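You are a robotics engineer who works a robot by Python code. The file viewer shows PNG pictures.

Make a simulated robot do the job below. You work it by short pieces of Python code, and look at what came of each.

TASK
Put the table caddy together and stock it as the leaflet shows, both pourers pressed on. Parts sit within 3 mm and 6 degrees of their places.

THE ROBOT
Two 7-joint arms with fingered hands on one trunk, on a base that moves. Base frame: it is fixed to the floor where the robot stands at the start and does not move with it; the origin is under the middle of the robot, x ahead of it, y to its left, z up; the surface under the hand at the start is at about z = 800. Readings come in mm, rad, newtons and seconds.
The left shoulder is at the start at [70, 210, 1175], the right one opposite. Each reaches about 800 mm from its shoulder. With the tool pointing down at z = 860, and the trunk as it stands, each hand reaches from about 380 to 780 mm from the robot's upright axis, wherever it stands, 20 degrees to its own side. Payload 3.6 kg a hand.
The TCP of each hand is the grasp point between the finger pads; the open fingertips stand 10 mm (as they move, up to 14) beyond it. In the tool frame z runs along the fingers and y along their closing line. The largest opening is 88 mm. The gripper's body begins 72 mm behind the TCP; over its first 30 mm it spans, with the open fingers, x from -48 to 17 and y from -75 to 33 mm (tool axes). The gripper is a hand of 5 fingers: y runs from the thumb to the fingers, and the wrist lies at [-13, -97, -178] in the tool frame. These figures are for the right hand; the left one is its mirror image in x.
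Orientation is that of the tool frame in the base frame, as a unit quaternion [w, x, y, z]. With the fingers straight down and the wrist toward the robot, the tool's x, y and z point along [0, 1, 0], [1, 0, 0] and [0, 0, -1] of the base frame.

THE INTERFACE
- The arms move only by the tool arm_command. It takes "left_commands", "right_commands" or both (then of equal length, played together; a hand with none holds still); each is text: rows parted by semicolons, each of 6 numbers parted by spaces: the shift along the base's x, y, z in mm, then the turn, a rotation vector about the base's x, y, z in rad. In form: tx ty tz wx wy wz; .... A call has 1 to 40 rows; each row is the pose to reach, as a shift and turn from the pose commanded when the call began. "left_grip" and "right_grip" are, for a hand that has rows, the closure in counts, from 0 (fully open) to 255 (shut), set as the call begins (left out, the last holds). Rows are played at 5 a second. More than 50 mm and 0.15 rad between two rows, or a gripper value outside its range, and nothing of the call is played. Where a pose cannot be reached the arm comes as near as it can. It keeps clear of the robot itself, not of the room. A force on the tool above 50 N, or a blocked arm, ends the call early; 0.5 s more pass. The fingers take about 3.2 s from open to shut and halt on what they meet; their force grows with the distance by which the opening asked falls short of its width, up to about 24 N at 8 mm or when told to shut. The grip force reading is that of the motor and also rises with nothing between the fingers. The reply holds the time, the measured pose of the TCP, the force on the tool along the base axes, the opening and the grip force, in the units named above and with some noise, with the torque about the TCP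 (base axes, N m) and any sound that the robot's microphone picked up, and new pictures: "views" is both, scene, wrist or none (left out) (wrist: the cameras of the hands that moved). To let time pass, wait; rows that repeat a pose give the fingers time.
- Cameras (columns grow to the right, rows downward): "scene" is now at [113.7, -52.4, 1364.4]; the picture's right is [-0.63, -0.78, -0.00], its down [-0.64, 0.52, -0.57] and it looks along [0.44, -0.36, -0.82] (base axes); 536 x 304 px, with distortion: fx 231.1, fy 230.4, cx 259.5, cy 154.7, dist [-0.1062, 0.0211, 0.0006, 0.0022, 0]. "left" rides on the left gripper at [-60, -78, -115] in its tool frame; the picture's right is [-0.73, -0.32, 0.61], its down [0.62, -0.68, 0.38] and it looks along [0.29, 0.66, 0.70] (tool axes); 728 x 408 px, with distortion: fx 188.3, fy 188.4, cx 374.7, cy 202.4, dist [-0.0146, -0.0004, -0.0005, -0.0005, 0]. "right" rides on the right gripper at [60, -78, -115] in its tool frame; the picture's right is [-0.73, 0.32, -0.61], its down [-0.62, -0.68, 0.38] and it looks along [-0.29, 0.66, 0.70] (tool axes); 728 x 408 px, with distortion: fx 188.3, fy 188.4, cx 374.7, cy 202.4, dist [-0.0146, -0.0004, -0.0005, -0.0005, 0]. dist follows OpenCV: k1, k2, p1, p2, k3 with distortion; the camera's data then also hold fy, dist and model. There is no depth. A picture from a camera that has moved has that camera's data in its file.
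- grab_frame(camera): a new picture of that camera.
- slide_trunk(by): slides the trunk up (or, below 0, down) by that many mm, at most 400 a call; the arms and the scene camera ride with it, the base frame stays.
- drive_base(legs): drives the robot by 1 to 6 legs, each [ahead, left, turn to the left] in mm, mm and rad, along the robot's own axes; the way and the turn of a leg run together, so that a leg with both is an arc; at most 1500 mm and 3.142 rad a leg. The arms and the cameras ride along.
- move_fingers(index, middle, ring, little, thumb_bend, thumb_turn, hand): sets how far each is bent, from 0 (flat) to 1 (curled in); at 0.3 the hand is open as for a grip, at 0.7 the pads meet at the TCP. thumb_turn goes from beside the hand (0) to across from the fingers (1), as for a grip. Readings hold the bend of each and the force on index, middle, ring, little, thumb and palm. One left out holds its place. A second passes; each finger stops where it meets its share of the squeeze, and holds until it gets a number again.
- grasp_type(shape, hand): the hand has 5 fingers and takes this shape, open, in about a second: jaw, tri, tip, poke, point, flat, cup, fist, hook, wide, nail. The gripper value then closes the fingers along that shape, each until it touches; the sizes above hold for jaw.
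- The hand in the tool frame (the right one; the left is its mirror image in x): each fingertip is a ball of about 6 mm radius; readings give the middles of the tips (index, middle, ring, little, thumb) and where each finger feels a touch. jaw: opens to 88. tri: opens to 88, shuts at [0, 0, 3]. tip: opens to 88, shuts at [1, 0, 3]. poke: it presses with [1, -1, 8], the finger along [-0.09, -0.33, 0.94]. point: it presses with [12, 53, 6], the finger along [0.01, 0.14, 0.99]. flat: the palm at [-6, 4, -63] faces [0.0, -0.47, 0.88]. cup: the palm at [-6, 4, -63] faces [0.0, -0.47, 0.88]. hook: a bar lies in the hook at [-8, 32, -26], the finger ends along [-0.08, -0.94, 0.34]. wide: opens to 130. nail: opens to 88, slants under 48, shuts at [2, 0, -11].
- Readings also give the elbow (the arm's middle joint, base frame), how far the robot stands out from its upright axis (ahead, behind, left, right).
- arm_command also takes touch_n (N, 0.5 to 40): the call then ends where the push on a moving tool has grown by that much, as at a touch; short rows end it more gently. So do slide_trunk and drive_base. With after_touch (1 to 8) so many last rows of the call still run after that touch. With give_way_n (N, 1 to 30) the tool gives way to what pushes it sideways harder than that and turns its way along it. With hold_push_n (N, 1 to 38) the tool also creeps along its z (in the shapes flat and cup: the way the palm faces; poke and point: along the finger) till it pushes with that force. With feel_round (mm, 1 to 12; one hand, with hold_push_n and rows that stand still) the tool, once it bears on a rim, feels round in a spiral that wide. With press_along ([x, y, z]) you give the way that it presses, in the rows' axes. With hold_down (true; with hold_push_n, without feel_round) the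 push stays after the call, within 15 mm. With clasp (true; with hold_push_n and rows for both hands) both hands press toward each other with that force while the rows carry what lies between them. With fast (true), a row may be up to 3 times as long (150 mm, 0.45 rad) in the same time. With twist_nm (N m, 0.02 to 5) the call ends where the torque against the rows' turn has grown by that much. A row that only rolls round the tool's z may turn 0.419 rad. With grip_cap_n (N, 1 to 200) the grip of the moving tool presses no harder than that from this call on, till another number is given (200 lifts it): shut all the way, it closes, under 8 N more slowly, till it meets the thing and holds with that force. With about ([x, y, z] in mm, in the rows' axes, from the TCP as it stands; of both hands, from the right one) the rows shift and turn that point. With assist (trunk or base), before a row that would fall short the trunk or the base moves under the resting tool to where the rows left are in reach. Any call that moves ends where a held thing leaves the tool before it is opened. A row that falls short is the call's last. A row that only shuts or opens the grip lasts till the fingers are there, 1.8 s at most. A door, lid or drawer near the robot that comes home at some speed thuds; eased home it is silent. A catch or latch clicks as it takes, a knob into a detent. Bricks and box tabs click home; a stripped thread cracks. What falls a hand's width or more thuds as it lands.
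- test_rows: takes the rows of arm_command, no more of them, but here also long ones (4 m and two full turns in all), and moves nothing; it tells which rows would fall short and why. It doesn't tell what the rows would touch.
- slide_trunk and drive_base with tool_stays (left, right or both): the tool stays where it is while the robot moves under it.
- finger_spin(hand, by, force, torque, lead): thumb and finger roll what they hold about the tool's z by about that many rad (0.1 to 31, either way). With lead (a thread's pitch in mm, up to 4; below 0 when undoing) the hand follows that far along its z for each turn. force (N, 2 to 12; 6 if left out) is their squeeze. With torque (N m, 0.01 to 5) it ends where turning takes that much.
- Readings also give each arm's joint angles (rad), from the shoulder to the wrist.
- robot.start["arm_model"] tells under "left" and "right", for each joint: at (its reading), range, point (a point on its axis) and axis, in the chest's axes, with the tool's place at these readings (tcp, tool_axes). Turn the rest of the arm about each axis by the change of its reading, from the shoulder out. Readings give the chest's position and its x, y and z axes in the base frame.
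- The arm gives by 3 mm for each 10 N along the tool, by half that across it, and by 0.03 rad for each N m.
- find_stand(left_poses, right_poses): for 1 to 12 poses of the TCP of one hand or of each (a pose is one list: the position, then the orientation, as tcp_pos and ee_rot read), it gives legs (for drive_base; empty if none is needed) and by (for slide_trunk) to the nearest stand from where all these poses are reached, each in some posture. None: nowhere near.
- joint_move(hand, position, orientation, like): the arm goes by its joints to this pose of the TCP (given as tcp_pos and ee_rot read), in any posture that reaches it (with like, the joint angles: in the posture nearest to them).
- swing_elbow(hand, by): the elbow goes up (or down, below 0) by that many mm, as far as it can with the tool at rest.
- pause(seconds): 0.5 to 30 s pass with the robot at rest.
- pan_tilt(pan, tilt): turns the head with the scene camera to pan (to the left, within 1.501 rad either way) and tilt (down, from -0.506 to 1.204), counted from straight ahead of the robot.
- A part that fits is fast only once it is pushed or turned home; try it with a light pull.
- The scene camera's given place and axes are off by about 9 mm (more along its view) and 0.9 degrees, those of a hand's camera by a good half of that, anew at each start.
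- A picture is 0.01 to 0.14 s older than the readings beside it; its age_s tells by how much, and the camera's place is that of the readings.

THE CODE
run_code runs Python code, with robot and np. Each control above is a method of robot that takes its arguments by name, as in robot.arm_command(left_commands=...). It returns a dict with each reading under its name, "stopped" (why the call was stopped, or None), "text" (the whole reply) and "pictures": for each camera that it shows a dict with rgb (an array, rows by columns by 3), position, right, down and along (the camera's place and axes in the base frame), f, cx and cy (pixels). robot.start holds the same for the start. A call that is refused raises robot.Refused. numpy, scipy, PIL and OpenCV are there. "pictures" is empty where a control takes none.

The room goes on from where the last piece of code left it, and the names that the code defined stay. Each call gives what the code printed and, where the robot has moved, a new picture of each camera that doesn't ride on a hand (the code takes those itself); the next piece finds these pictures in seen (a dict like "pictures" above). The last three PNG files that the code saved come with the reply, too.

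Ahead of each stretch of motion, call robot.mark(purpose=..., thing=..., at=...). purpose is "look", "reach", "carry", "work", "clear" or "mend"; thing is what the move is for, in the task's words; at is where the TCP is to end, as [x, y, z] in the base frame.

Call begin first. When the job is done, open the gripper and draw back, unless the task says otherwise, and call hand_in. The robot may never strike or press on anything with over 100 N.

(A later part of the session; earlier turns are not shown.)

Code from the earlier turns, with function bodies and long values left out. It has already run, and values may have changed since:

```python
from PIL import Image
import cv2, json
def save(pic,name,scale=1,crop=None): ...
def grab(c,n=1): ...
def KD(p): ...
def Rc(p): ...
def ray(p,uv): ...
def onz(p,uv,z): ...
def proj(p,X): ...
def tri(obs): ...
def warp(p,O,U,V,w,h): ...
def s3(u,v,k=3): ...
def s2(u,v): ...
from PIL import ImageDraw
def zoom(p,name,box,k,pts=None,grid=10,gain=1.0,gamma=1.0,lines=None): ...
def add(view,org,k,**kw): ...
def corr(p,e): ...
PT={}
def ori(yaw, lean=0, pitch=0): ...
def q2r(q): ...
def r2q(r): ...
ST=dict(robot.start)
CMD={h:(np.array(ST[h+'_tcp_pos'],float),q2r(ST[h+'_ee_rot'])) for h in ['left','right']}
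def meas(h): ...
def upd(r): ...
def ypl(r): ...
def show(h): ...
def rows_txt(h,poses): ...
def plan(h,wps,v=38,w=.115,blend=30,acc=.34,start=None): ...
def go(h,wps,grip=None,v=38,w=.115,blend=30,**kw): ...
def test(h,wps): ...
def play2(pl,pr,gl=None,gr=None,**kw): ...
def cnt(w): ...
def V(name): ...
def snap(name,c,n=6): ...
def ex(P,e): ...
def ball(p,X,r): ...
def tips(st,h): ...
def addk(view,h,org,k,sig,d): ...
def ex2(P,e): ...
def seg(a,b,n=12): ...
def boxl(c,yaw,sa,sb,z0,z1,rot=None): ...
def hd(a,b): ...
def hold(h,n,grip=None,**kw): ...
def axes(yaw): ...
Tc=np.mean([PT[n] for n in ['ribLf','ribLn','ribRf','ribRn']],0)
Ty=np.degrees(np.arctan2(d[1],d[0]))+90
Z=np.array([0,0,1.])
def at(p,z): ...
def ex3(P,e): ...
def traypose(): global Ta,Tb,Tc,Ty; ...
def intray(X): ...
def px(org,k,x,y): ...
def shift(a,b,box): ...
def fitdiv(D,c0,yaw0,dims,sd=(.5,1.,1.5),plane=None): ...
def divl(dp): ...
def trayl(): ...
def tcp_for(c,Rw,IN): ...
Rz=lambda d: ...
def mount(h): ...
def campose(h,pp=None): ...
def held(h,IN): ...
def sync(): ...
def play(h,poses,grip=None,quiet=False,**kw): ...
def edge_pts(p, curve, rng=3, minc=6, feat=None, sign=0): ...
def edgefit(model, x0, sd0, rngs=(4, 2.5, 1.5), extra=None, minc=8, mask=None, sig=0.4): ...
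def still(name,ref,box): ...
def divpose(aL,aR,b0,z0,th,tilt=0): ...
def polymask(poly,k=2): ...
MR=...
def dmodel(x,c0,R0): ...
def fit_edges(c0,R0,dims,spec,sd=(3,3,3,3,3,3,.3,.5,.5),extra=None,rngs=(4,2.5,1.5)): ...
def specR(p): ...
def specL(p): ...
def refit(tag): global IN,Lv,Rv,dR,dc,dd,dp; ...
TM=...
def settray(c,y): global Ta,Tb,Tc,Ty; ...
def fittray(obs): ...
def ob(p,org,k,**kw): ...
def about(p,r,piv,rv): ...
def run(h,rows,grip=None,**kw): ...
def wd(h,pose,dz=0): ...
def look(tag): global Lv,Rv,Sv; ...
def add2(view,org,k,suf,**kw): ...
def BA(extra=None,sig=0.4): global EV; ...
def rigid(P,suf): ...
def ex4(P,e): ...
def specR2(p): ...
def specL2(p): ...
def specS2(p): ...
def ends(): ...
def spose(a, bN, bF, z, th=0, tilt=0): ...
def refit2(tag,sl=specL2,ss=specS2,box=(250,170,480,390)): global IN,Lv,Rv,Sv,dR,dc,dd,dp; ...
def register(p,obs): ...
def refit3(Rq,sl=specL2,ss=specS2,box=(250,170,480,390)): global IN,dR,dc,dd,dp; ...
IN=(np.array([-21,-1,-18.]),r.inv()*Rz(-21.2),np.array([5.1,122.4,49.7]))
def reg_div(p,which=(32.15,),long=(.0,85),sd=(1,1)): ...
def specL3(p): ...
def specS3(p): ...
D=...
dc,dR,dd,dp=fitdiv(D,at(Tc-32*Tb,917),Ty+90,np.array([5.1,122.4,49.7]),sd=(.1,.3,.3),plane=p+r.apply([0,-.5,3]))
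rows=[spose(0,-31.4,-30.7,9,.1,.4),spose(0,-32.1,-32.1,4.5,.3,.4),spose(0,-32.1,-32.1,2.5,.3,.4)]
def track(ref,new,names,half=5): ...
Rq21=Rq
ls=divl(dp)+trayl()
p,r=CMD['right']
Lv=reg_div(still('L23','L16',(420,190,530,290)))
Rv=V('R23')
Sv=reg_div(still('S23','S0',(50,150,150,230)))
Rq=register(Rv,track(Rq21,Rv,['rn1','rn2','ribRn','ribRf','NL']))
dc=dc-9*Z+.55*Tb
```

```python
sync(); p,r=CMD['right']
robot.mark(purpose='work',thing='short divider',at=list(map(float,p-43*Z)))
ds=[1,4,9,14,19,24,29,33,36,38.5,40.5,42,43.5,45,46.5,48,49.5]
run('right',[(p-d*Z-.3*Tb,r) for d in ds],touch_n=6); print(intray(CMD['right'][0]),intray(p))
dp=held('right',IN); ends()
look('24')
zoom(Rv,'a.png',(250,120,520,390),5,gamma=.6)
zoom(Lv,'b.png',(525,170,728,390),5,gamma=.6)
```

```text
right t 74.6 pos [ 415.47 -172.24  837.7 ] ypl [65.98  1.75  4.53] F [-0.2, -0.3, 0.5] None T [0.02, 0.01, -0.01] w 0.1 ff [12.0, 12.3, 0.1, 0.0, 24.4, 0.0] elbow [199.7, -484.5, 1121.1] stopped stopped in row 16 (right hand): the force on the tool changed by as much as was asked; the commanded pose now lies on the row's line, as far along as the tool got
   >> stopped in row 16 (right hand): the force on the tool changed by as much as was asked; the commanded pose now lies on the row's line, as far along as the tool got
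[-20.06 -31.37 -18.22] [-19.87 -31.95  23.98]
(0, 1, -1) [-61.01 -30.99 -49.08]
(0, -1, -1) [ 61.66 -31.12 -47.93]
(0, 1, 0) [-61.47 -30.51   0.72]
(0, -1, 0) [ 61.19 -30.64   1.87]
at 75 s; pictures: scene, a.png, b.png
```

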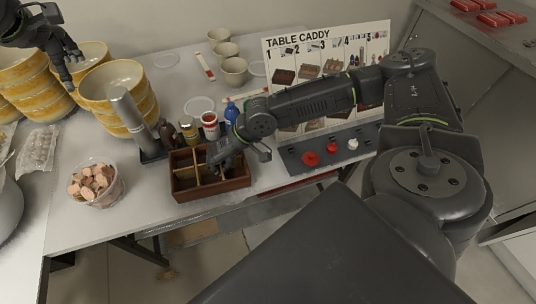

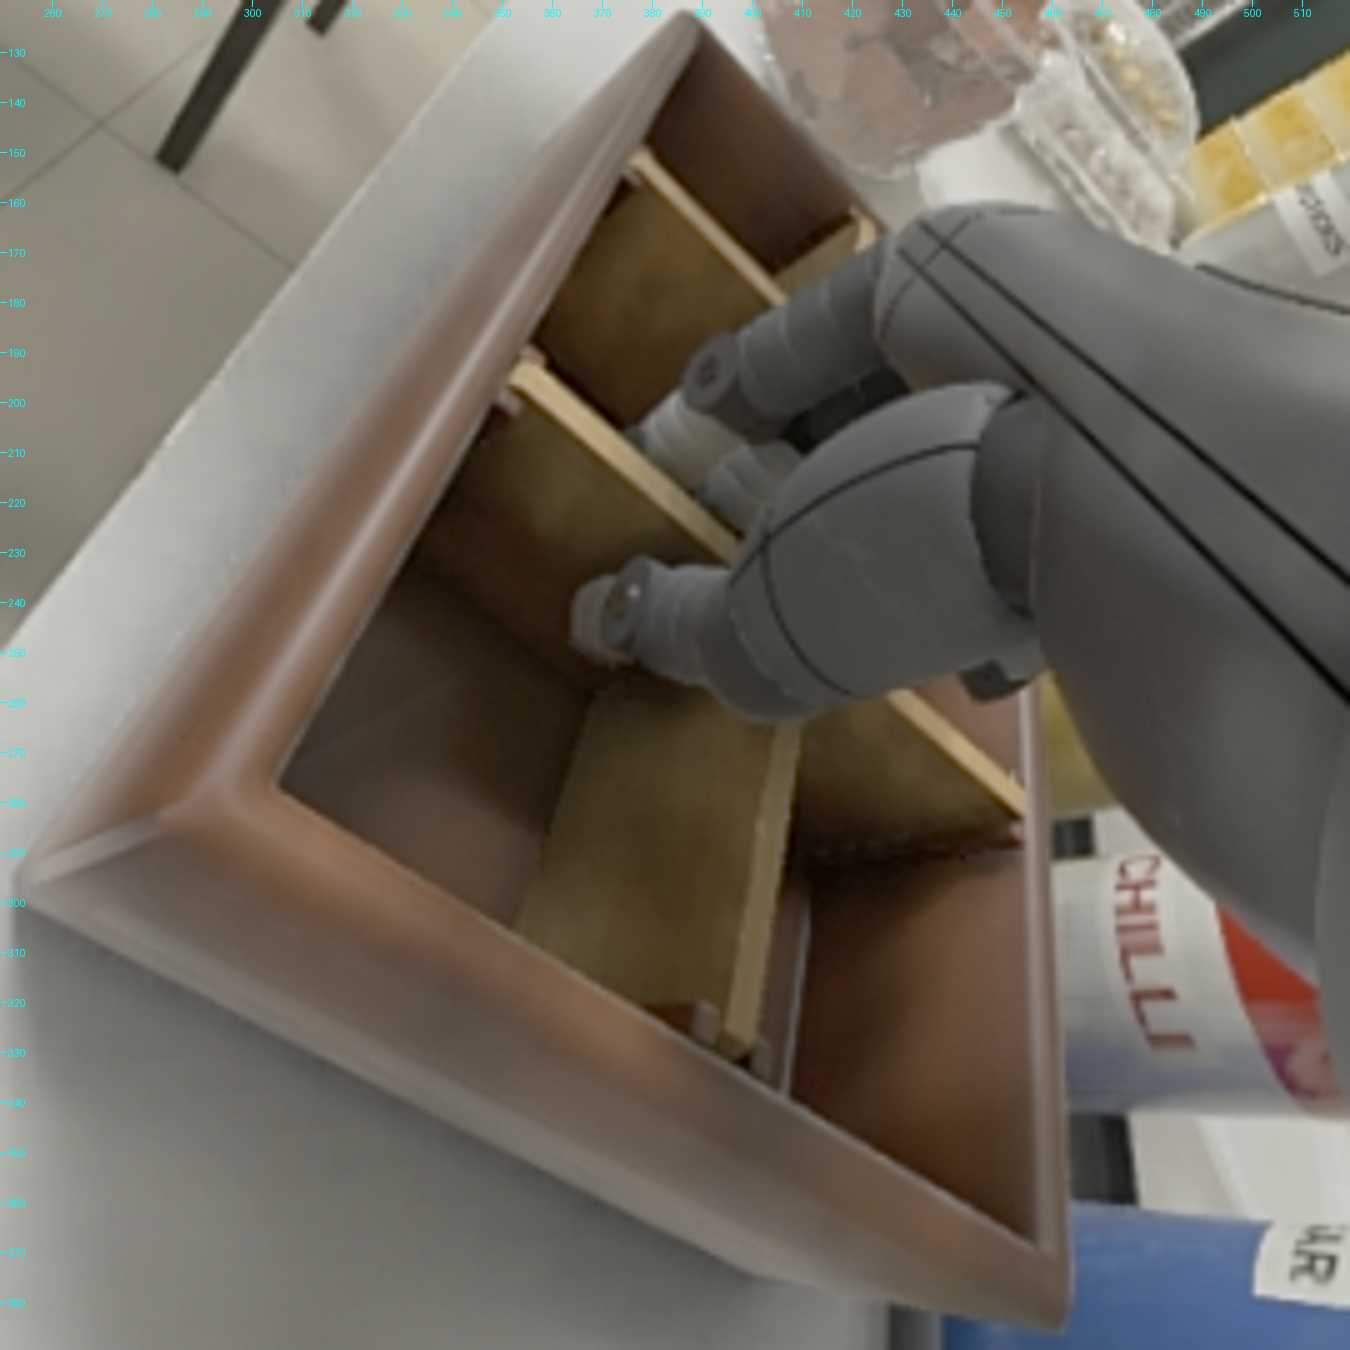

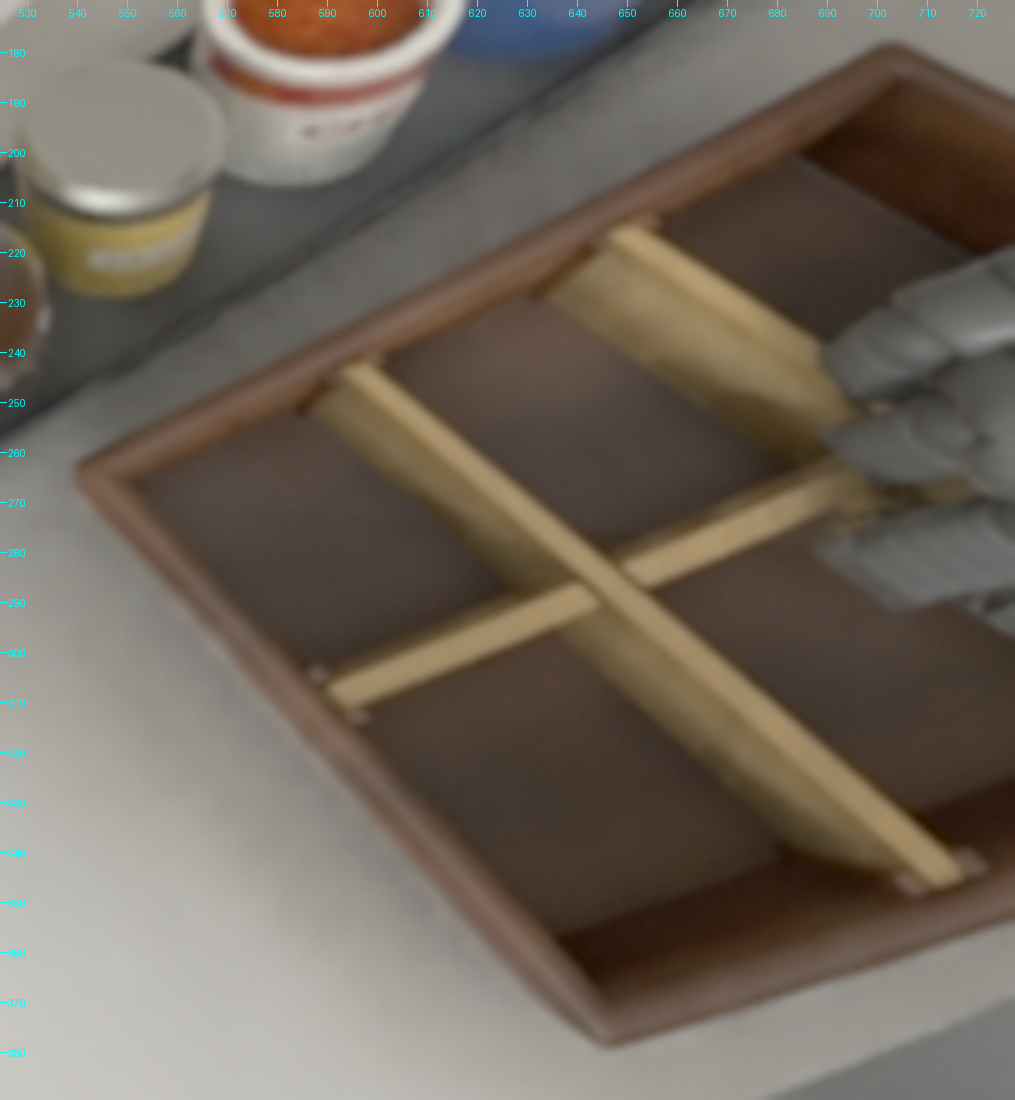

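```python
def circ(c,r,z,ax=Z,t0=0,t1=360,n=48):
    a=np.cross([0,1,0],ax); a/=np.linalg.norm(a); b=np.cross(ax,a); t=np.radians(np.linspace(t0,t1,n))[:,None]
    return np.array(c)+z*np.array(ax)+r*(np.cos(t)*a+np.sin(t)*b)
def sil(p,c,r,z0,z1,ax=Z,n=12):
    v=p['position']-c; v=v-(v@ax)*ax; d=np.linalg.norm(v); v/=d; w=np.cross(ax,v); ca=min(r/d,.999); sa=np.sqrt(1-ca*ca)
    return [seg(c+r*(ca*v+s*sa*w)+z0*ax,c+r*(ca*v+s*sa*w)+z1*ax,n) for s in (-1,1)]
def revl(p,c,prof,ax=Z):
    o=[]
    for r,z0,z1 in prof: o+=[circ(c,r,z0,ax),circ(c,r,z1,ax)]+sil(p,c,r,z0,z1,ax)
    return o
def VM(n):
    q=V(n)
    if n[0]=='R': q['mask']=MR
    return q
BASEZ=804
B={}
cfg={'blue':(23,20,80,['R0','R1','R13','R2','L1','S0']),'brown':(23,45,80,['R0','R4','R10','S0']),'yellow':(21.5,25,72,['R0','R1','R13','R4','R10','R16','S0']),'chilli':(24,25,72,['R0','R1','R13','R10','R16','R21','S0','L1']),'green':(20,15,68,['R0','R1','R13','R2','R3','S0','L0']),'tube':(22,20,215,['R0','R4','S1','L1','L0'])}
for n,(r0,z0,z1,vs) in cfg.items():
    P_=[VM(v) for v in vs]
    x,s,res=edgefit(lambda x:[(q,l) for q in P_ for l in sil(q,at(x,BASEZ),x[2],z0,z1)],np.r_[PT[n][:2],r0],np.array([2,2,3]),rngs=(3,2,1.5),minc=4)
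    B[n]=dict(c=at(x,BASEZ),r=x[2],h=PT[n][2]-BASEZ); print(n,x,s,PT[n],[b for a,b in res])
tiles=[]
for n,v in [('tube','S1'),('brown','R4'),('yellow','R16'),('chilli','R21'),('blue','R13'),('green','R2')]:
    q=V(v); c=B[n]['c']; d=c-q['position']; d[2]=0; d/=np.linalg.norm(d); u=np.cross(d,Z)
    im=Image.fromarray(warp(q,c-40*u+250*Z,u/3.5,-Z/3.5,280,910)); dr=ImageDraw.Draw(im)
    for z in range(0,250,10): dr.line([(0,(250-z)*3.5),(8,(250-z)*3.5)],fill=(0,255,255)); dr.text((10,(250-z)*3.5-5),str(z),fill=(0,255,255))
    for s in (-1,0,1): dr.line([(140+s*B[n]['r']*3.5,0),(140+s*B[n]['r']*3.5,910)],fill=(0,255,0))
    tiles.append(np.array(im))
Image.fromarray(np.hstack(tiles)).save('a.png')
def unwrap(q,c,r,z0,z1,k=3):
    ang=np.radians(Ty+180+np.arange(-120,120,1/2.5)); zz=np.arange(z1,z0,-1/k)
    N=np.c_[np.cos(ang),np.sin(ang),0*ang]; X=c+r*N[None]+zz[:,None,None]*Z
    uv=proj(q,X).astype(np.float32); a=np.clip(cv2.remap(np.asarray(q['rgb'],np.float32),uv[...,0],uv[...,1],cv2.INTER_CUBIC),0,255).astype(np.uint8)
    a[:,((q['position']-c-r*N)*N).sum(1)<0]=0
    im=Image.fromarray(a); dr=ImageDraw.Draw(im)
    for t in range(-100,101,20): dr.line([((t+120)*2.5,0),((t+120)*2.5,6)],fill=(0,255,255)); dr.text(((t+120)*2.5-6,7),str(t),fill=(0,255,255))
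    return np.array(im)
rowsI=[]
for n,vs,z0 in [('tube',['R4','S1'],90),('brown',['R12','R16'],35),('yellow',['R4','R12'],20),('chilli',['R12','R21'],20),('blue',['L1','R12'],35),('green',['R13','R2'],20)]:
    rowsI.append(np.hstack([unwrap(V(v),B[n]['c'],B[n]['r'],z0,z0+55) for v in vs]))
Image.fromarray(np.vstack(rowsI)).save('b.png')
```

```text
blue [ 531.47 -292.93   25.  ] [0.2  0.15 0.12] [ 531.25 -293.23  919.89] [0.25, -0.06, -0.01, 0.47, -0.46, -0.11, -0.01, 0.38, 0.27, -0.04, -0.17, -0.13]
brown [ 597.1  -111.94   24.65] [0.5  0.16 0.17] [ 597.31 -112.04  920.54] [0.14, 0.12, 0.05, 0.23, -0.37, -0.37, 0.31, 0.02]
yellow [ 581.32 -171.21   22.88] [0.31 0.12 0.11] [ 580.67 -171.57  895.27] [0.34, 0.12, 0.23, 0.06, -0.39, -0.2, 0.4, 0.36, -0.15, -0.08, -0.34, 0.05, 0.39, 0.06]
chilli [ 559.55 -232.     24.74] [0.22 0.13 0.11] [ 558.39 -231.39  885.25] [0.24, 0.55, 0.46, 0.28, -0.02, 0.23, -0.02, -0.27, 0.02, None, -0.71, -0.44, 0.25, 0.32, 0.4, 0.21]
green [ 516.43 -352.69   22.84] [0.25 0.13 0.11] [ 516.53 -351.31  894.8 ] [0.25, -0.39, 0.11, -0.27, 0.05, 0.42, -0.21, 0.11, -0.89, -0.06, 0.02, -0.3, -0.15, 0.01]
tube [625.36 -50.08  25.  ] [0.48 0.16 0.16] [ 623.12  -51.42 1038.27] [-0.02, -0.04, 0.22, 0.02, 0.12, -0.05, 0.04, 0.11, -0.17, -0.22]
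at 75 s; pictures: a.png, b.png
```

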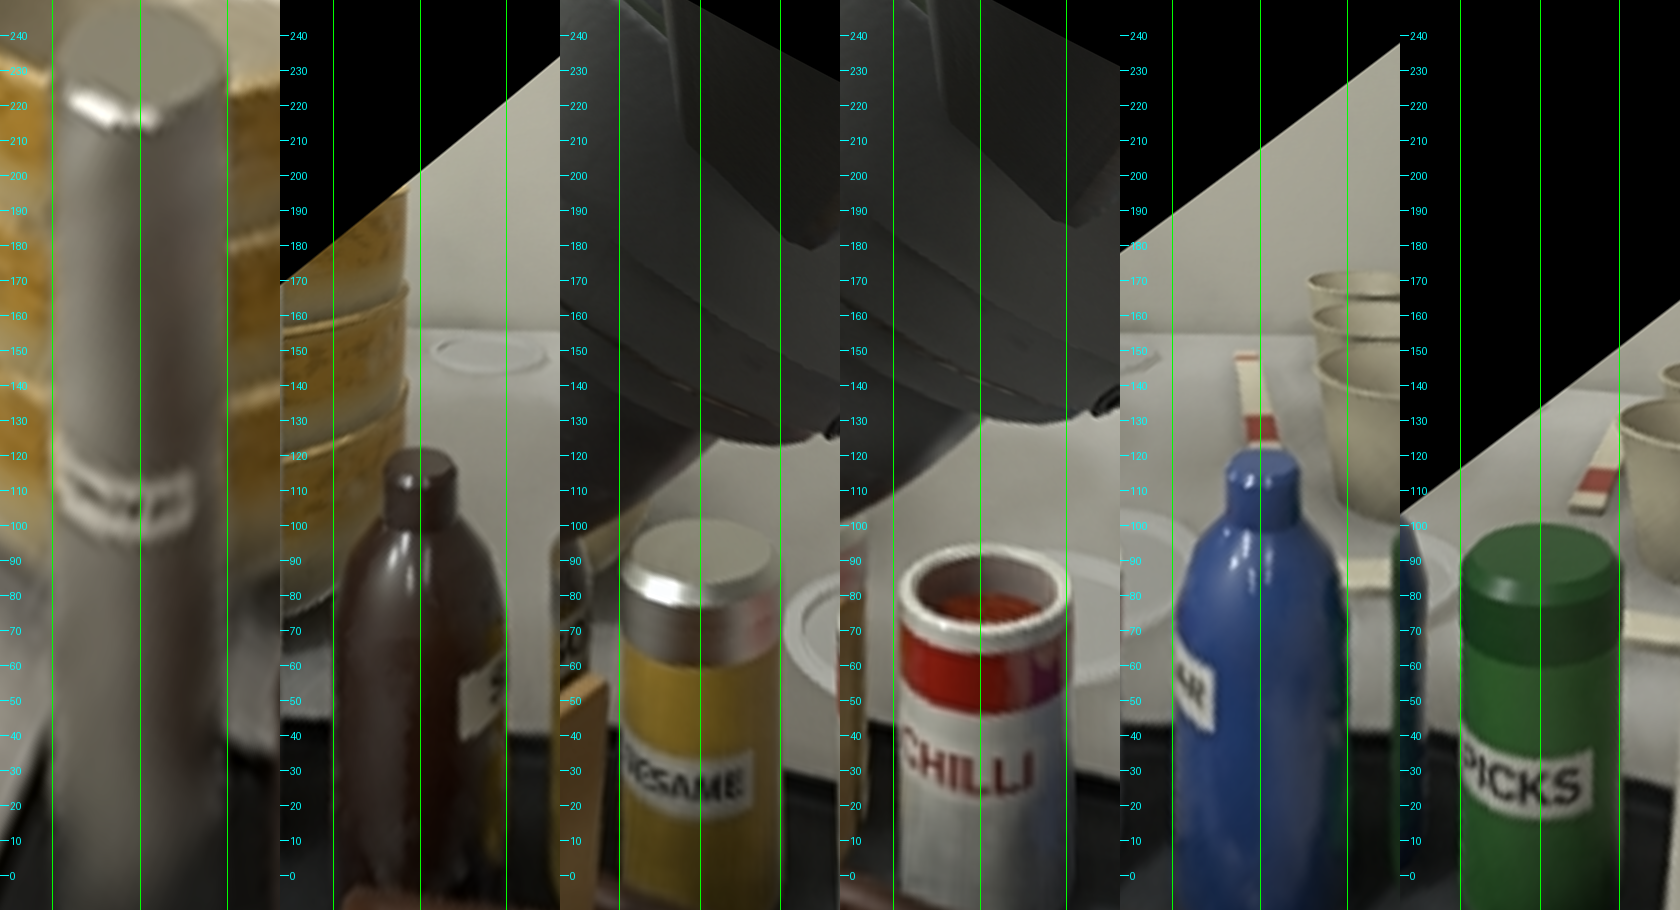

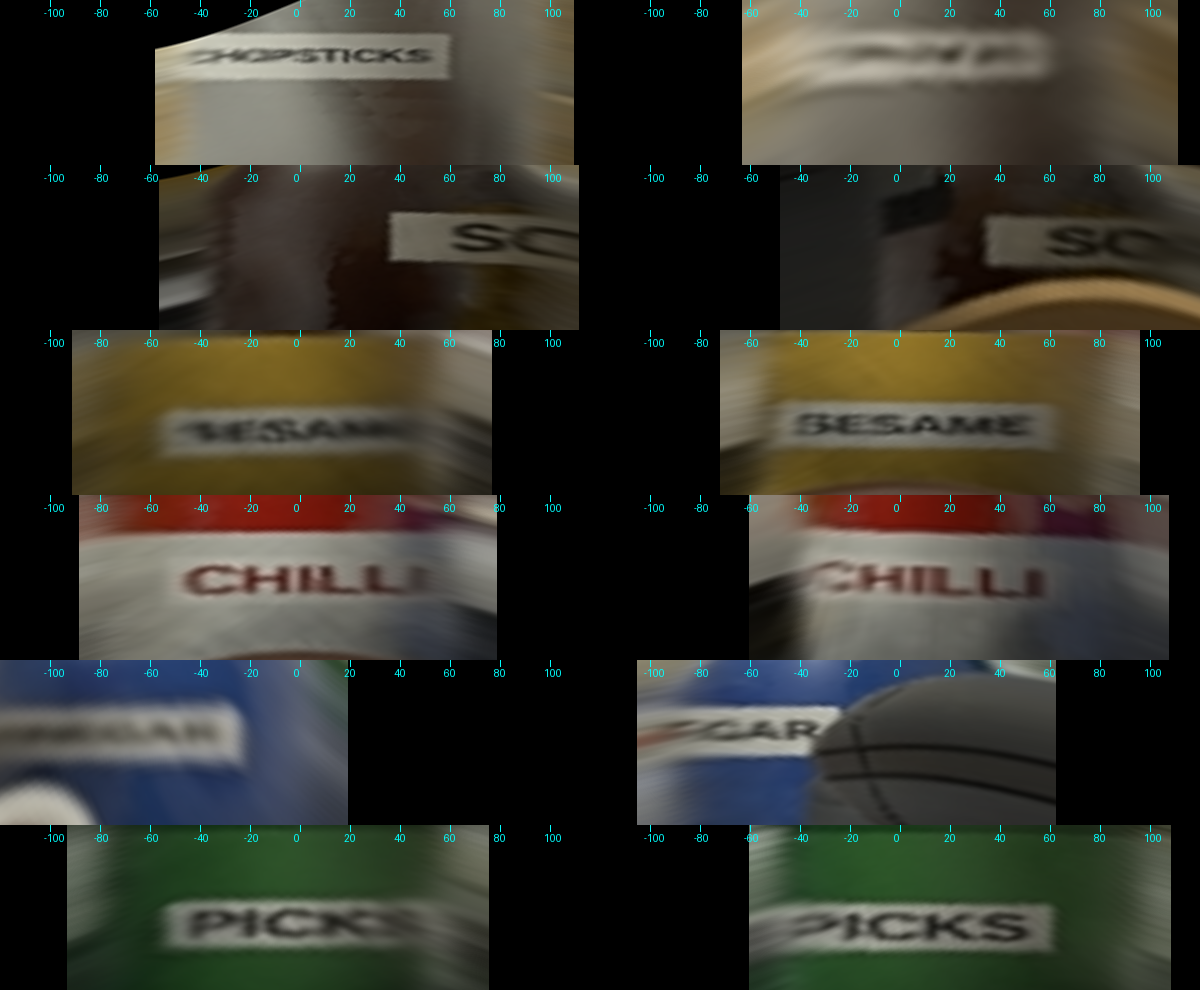

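```python
def cell(i,j): return Tc+32.2*i*Ta+64.3*j*Tb
sync(); p,r=CMD['right']
g=at(B['blue']['c'],914.5); og=ori(-21)
rows=[(p,r),(p+1*Z,r)]+plan('right',[(at(p,885),ori(62,1,3)),(at(g,962)-35*Ta+35*Tb,ori(-8)),(at(g,955),og),(at(g,938),og)],start=(p+Z,r),blend=18,acc=.25)
print(len(rows),[np.round(q[0]-g).tolist() for q in rows[-7:]])
pl=at(cell(1,1),917)
print(test('right',rows+[(g,og),(g+97*Z,og),(pl+80*Z,ori(59)),(pl,ori(59))]))
robot.mark(purpose='reach',thing='vinegar bottle',at=list(map(float,g)))
run('right',rows,grip=cnt(40))
look('25')
B['blue']['prof']=B['brown']['prof']=[(25,0,70),(10.5,103,116.5)]
ls=revl(Rv,B['blue']['c'],B['blue']['prof'])
zoom(Rv,'a.png',(250,150,480,350),6,gamma=.7,lines=[proj(Rv,l) for l in ls])
save(Rv,'r.png',2)
zoom(Lv,'b.png',(560,40,728,220),6,gamma=.7,lines=[proj(Lv,l) for l in revl(Lv,B['blue']['c'],B['blue']['prof'])]+[ball(Lv,X,6) for X in (CMD['right'][0]+CMD['right'][1].apply(ST['right_fingertips']))[[0,1,4]]])
```

```text
20 [[-36.0, 60.0, 34.0], [-27.0, 53.0, 40.0], [-19.0, 46.0, 47.0], [-10.0, 25.0, 44.0], [-3.0, 9.0, 42.0], [-0.0, 0.0, 32.0], [0.0, -0.0, 23.0]]
every row is in reach
right fingertips at the last pose, as now bent (base frame): [[496.0, -98.0, 913.0], [509.0, -106.0, 913.0], [516.0, -120.0, 971.0], [524.0, -126.0, 975.0], [497.0, -111.0, 914.0]]
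right t 80.6 pos [ 531.05 -293.04  936.86] ypl [-21.05  -0.2   -0.1 ] F [0.4, 0.7, -1.6] None T [-0.01, 0.01, 0.01] w 40.7 ff [0.1, 0.1, 0.0, 0.0, 0.0, 0.0] elbow [224.5, -477.1, 1140.9] stopped None
at 81 s; pictures: scene, a.png, r.png, b.png
```

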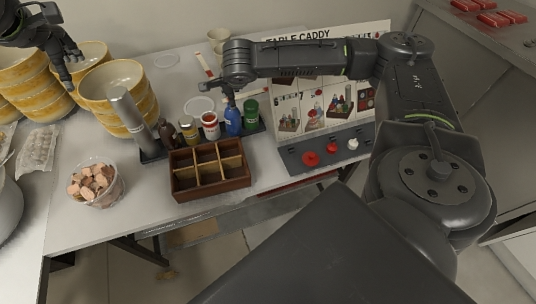

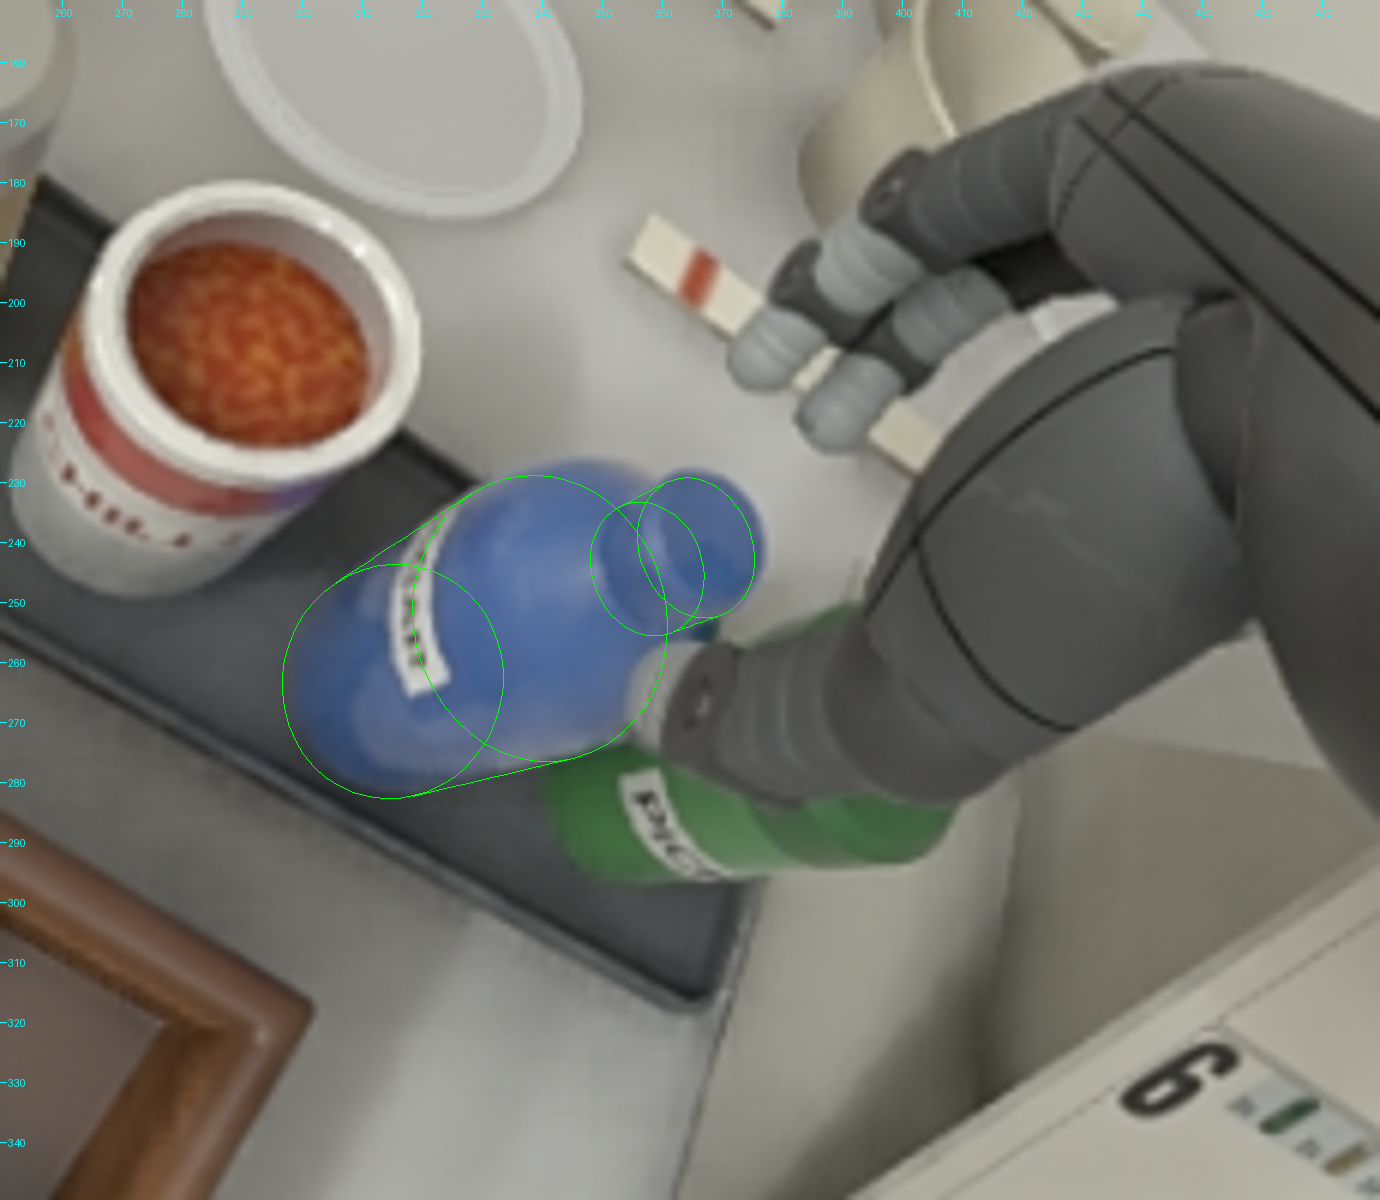

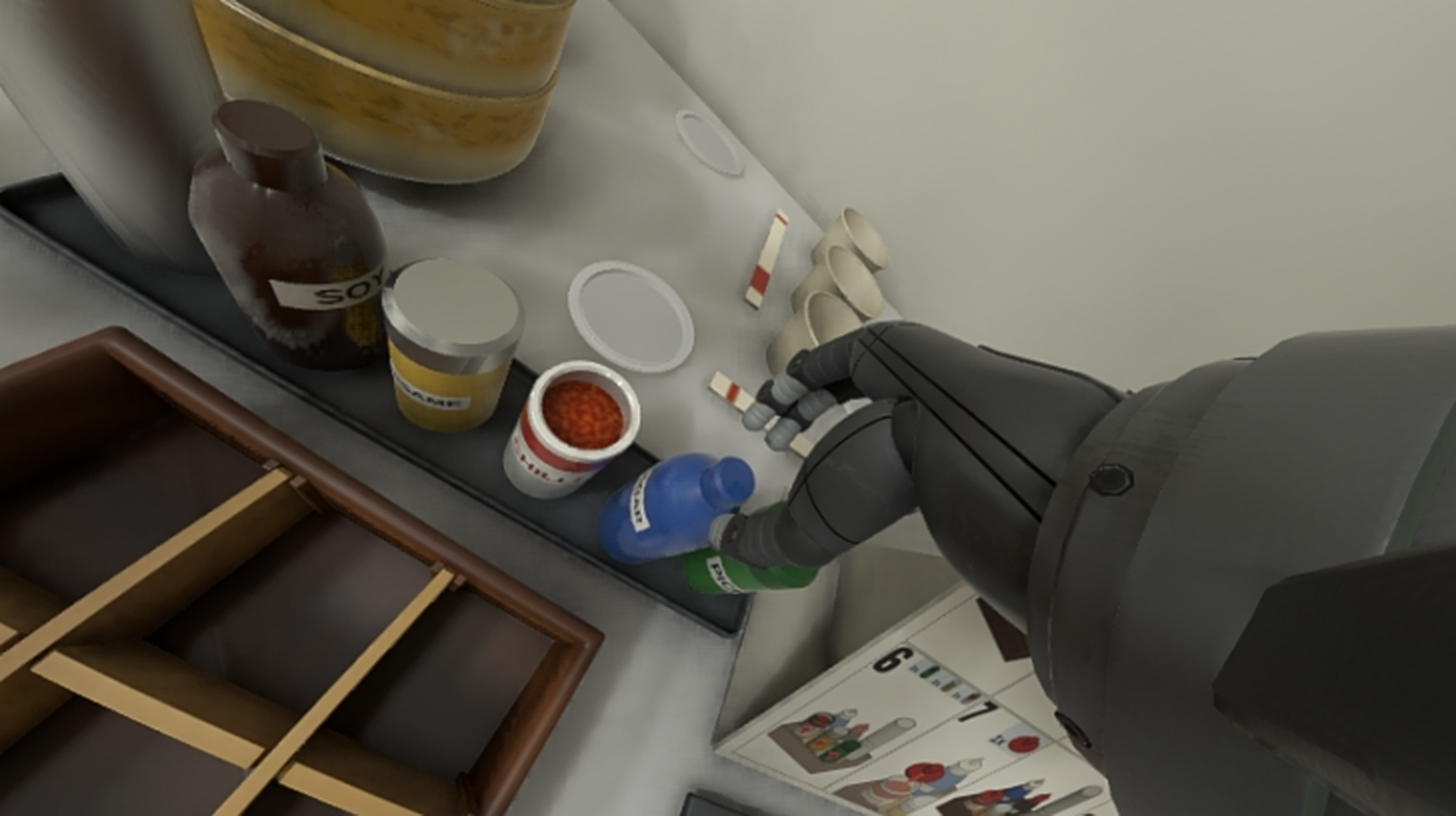

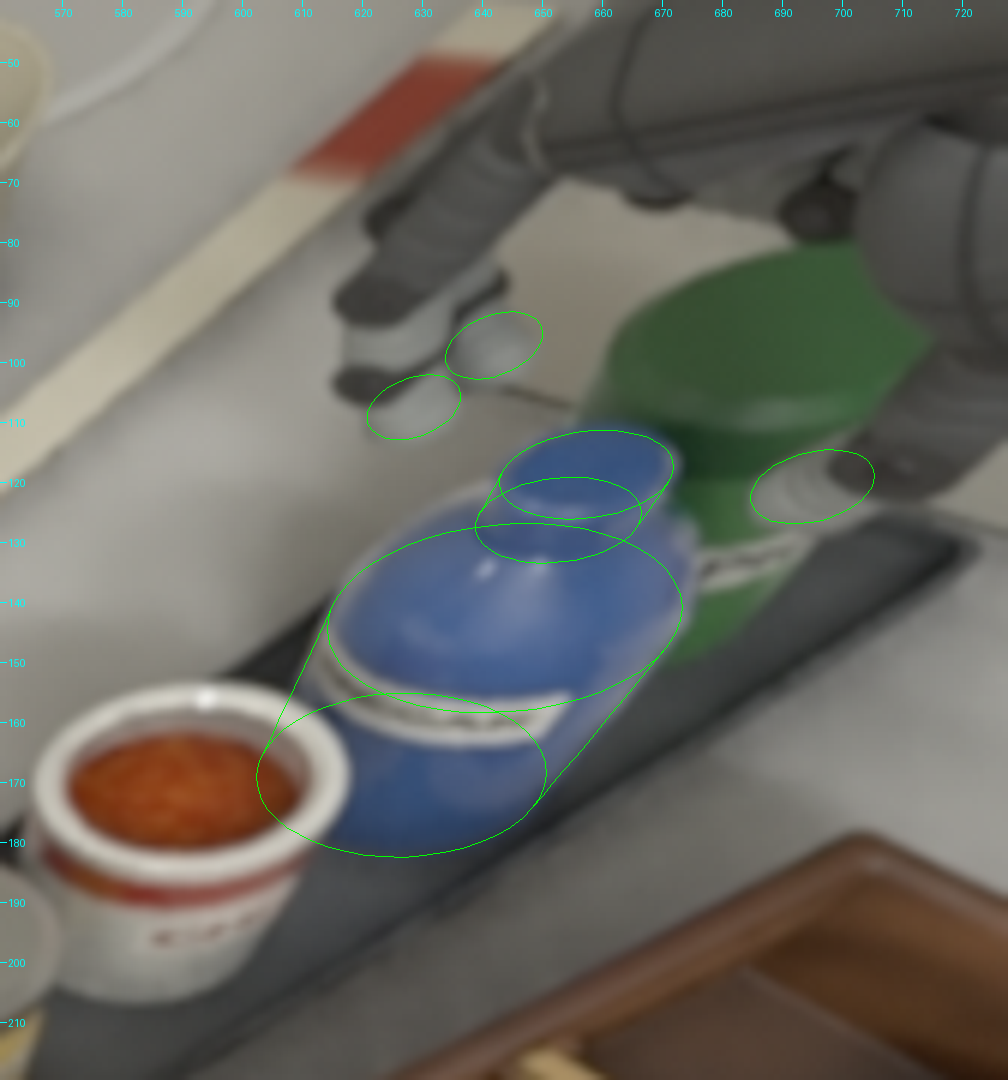

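```python
B['blue']['prof']=B['brown']['prof']=[(25,0,70),(11,103,118)]
g=at(B['blue']['c'],915.5); p,r=CMD['right']
run('right',[(p+(g-p)*s,og) for s in (.3,.7,1)],quiet=True)
hold('right',1,255); print(ST['right_fingertips'],ST['right_touch'])
look('26')
ls=revl(Rv,B['blue']['c'],B['blue']['prof'])
zoom(Rv,'a.png',(250,150,480,350),6,gamma=.7,lines=[proj(Rv,l) for l in ls])
zoom(Lv,'b.png',(560,40,728,220),5,gamma=.7,lines=[proj(Lv,l) for l in revl(Lv,B['blue']['c'],B['blue']['prof'])])
```

```text
right t 84.0 pos [ 530.4  -292.72  916.14] ypl [-21.04   0.32   0.06] F [0.2, -0.8, -0.3] [0.24, -0.03, 0.1] T [0.0, -0.02, -0.01] w 14.7 ff [7.5, 8.4, 0.0, 0.0, 14.9, 0.1] elbow [228.0, -473.7, 1135.0] stopped None
[[8.6, 10.4, 2.8], [-7.4, 13.3, 3.8], [-21.3, -6.1, -50.8], [-30.1, -5.8, -57.3], [-0.3, -13.8, 1.7]] [[6.0, 7.8, 3.3], [-4.5, 10.0, 2.3], None, None, [0.5, -10.5, 2.8]]
at 84 s; pictures: scene, a.png, b.png
```

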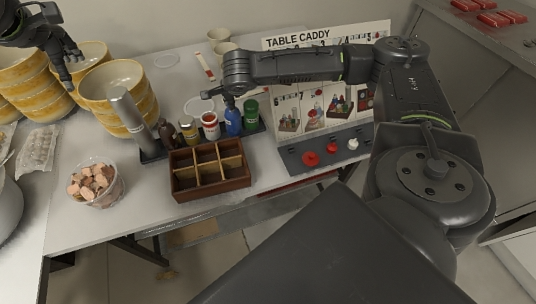

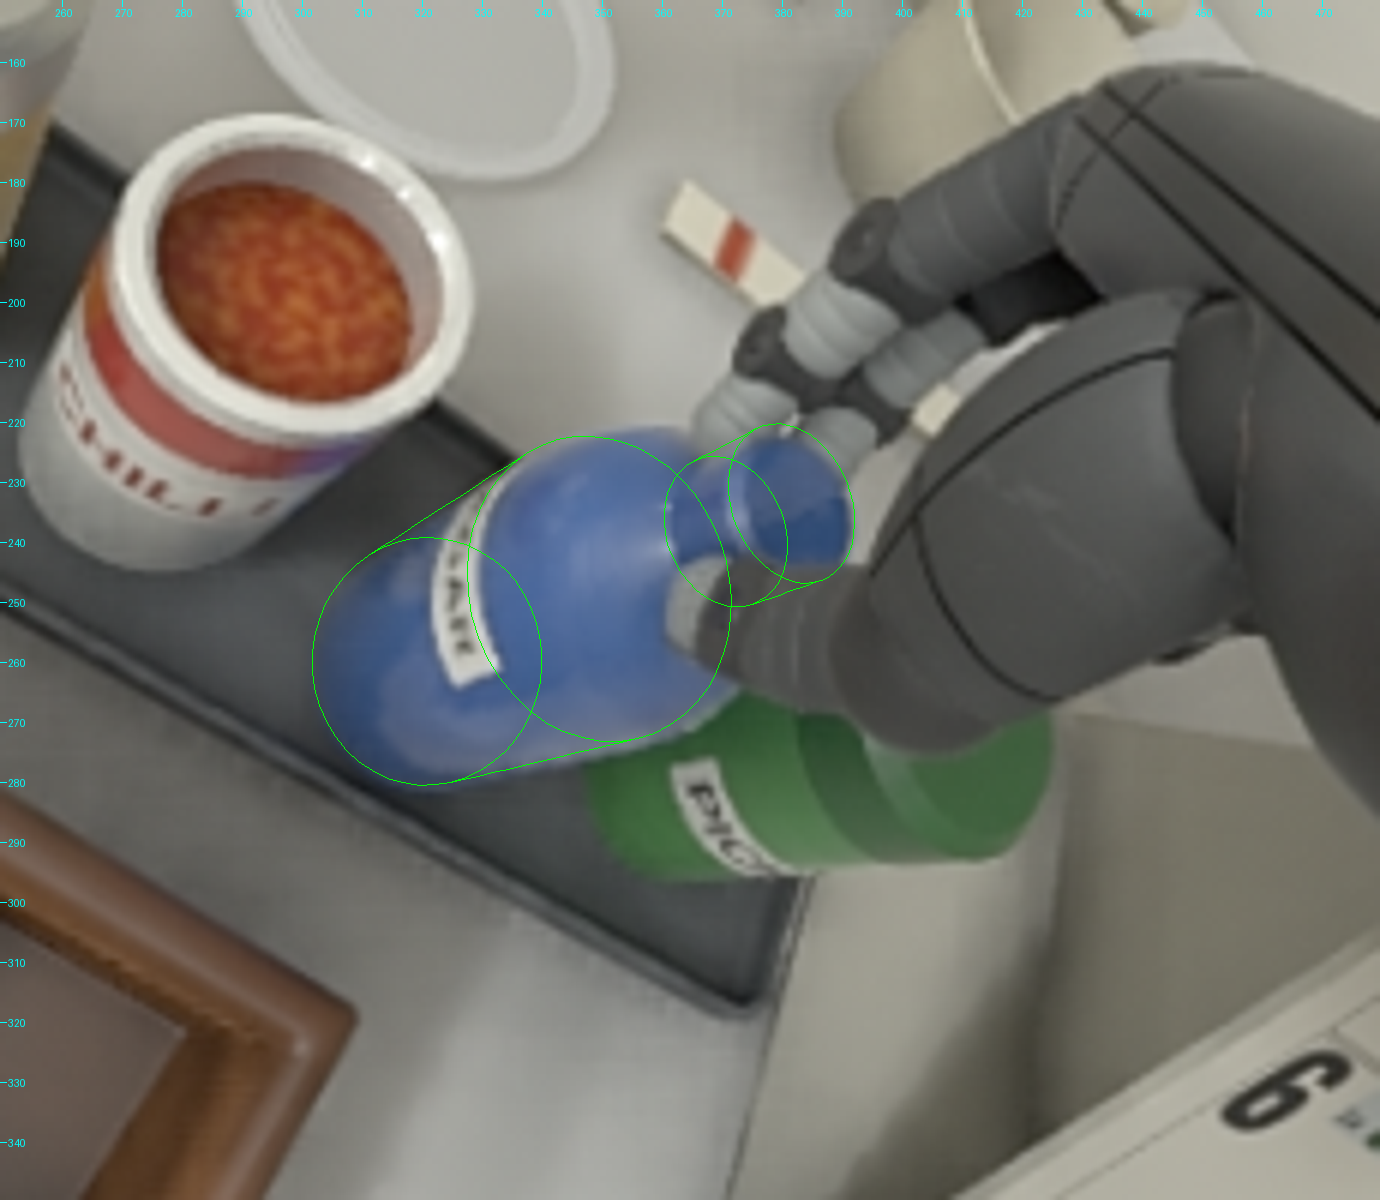

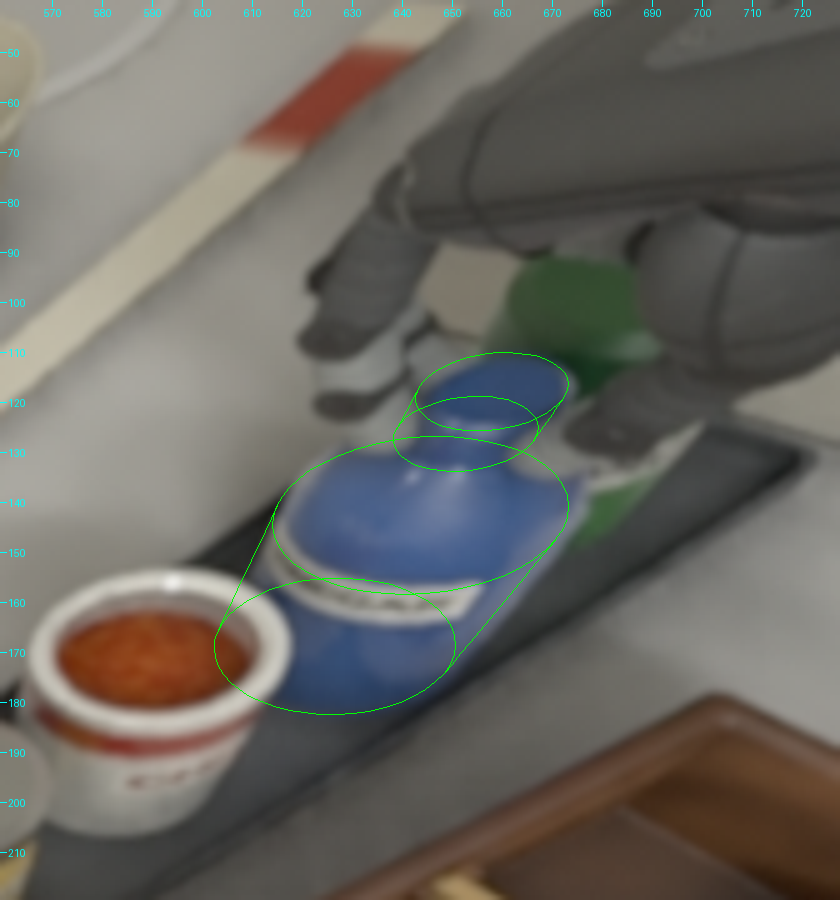

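```python
p,r=CMD['right']; o2=ori(59.5)
pl=at(cell(1,1),918.5)
rows=plan('right',[(p+92*Z,r),(at(pl,1014)-20*Tb-12*Ta,ori(50)),(pl+62*Z,o2)],blend=25,acc=.18,v=34,w=.1)
print([np.round(np.r_[np.linalg.norm((q[0]-B['chilli']['c'])[:2]),q[0][2]-112]).tolist() for q in rows])
robot.mark(purpose='carry',thing='vinegar bottle',at=list(map(float,pl)))
run('right',rows); print(ST['right_fingertips'],ST['right_touch'])
look('27')
p,r=CMD['right']; c=p-112*Z
def full_tray():
    o=trayl()+boxl(Tc,Ty,5.1,186,Tc[2],Tc[2])
    for b in (-32.15,32.15): o+=boxl(Tc+b*Tb,Ty,122.4,5.1,Tc[2],Tc[2])
    return o
def ov(q,name,box,k,c,prof,ax=Z,gamma=.7): zoom(q,name,box,k,gamma=gamma,lines=[proj(q,l) for l in revl(q,c,prof,ax)+full_tray()])
ov(Rv,'a.png',(220,150,480,380),6,c,B['blue']['prof']); ov(Lv,'b.png',(525,170,728,390),5,c,B['blue']['prof']); ov(Sv,'c.png',(140,105,265,210),10,c,B['blue']['prof'])
```

```text
[[67.0, 810.0], [67.0, 822.0], [67.0, 839.0], [67.0, 862.0], [66.0, 891.0], [57.0, 897.0], [49.0, 897.0], [45.0, 898.0], [45.0, 898.0], [48.0, 898.0], [55.0, 899.0], [65.0, 899.0], [75.0, 900.0], [87.0, 900.0], [99.0, 901.0], [112.0, 901.0], [124.0, 902.0], [135.0, 900.0], [137.0, 889.0], [138.0, 879.0], [139.0, 872.0], [139.0, 868.0]]
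right t 88.9 pos [ 502.44 -106.31  980.85] ypl [59.39 -0.28 -0.19] F [0.1, 0.3, -1.4] None T [0.03, 0.06, 0.0] w 10.6 ff [12.2, 15.5, 0.0, 0.0, 18.9, 0.0] elbow [283.1, -430.6, 1170.3] stopped None
[[5.3, 5.9, 2.2], [-10.1, 13.4, 4.1], [-21.1, -3.5, -54.4], [-31.3, -3.6, -59.5], [-0.8, -11.6, 2.0]] [[0.7, 5.0, 2.9], [-9.0, 10.7, 3.3], None, None, [-1.5, -8.6, 2.6]]
at 89 s; pictures: scene, a.png, b.png, c.png
```

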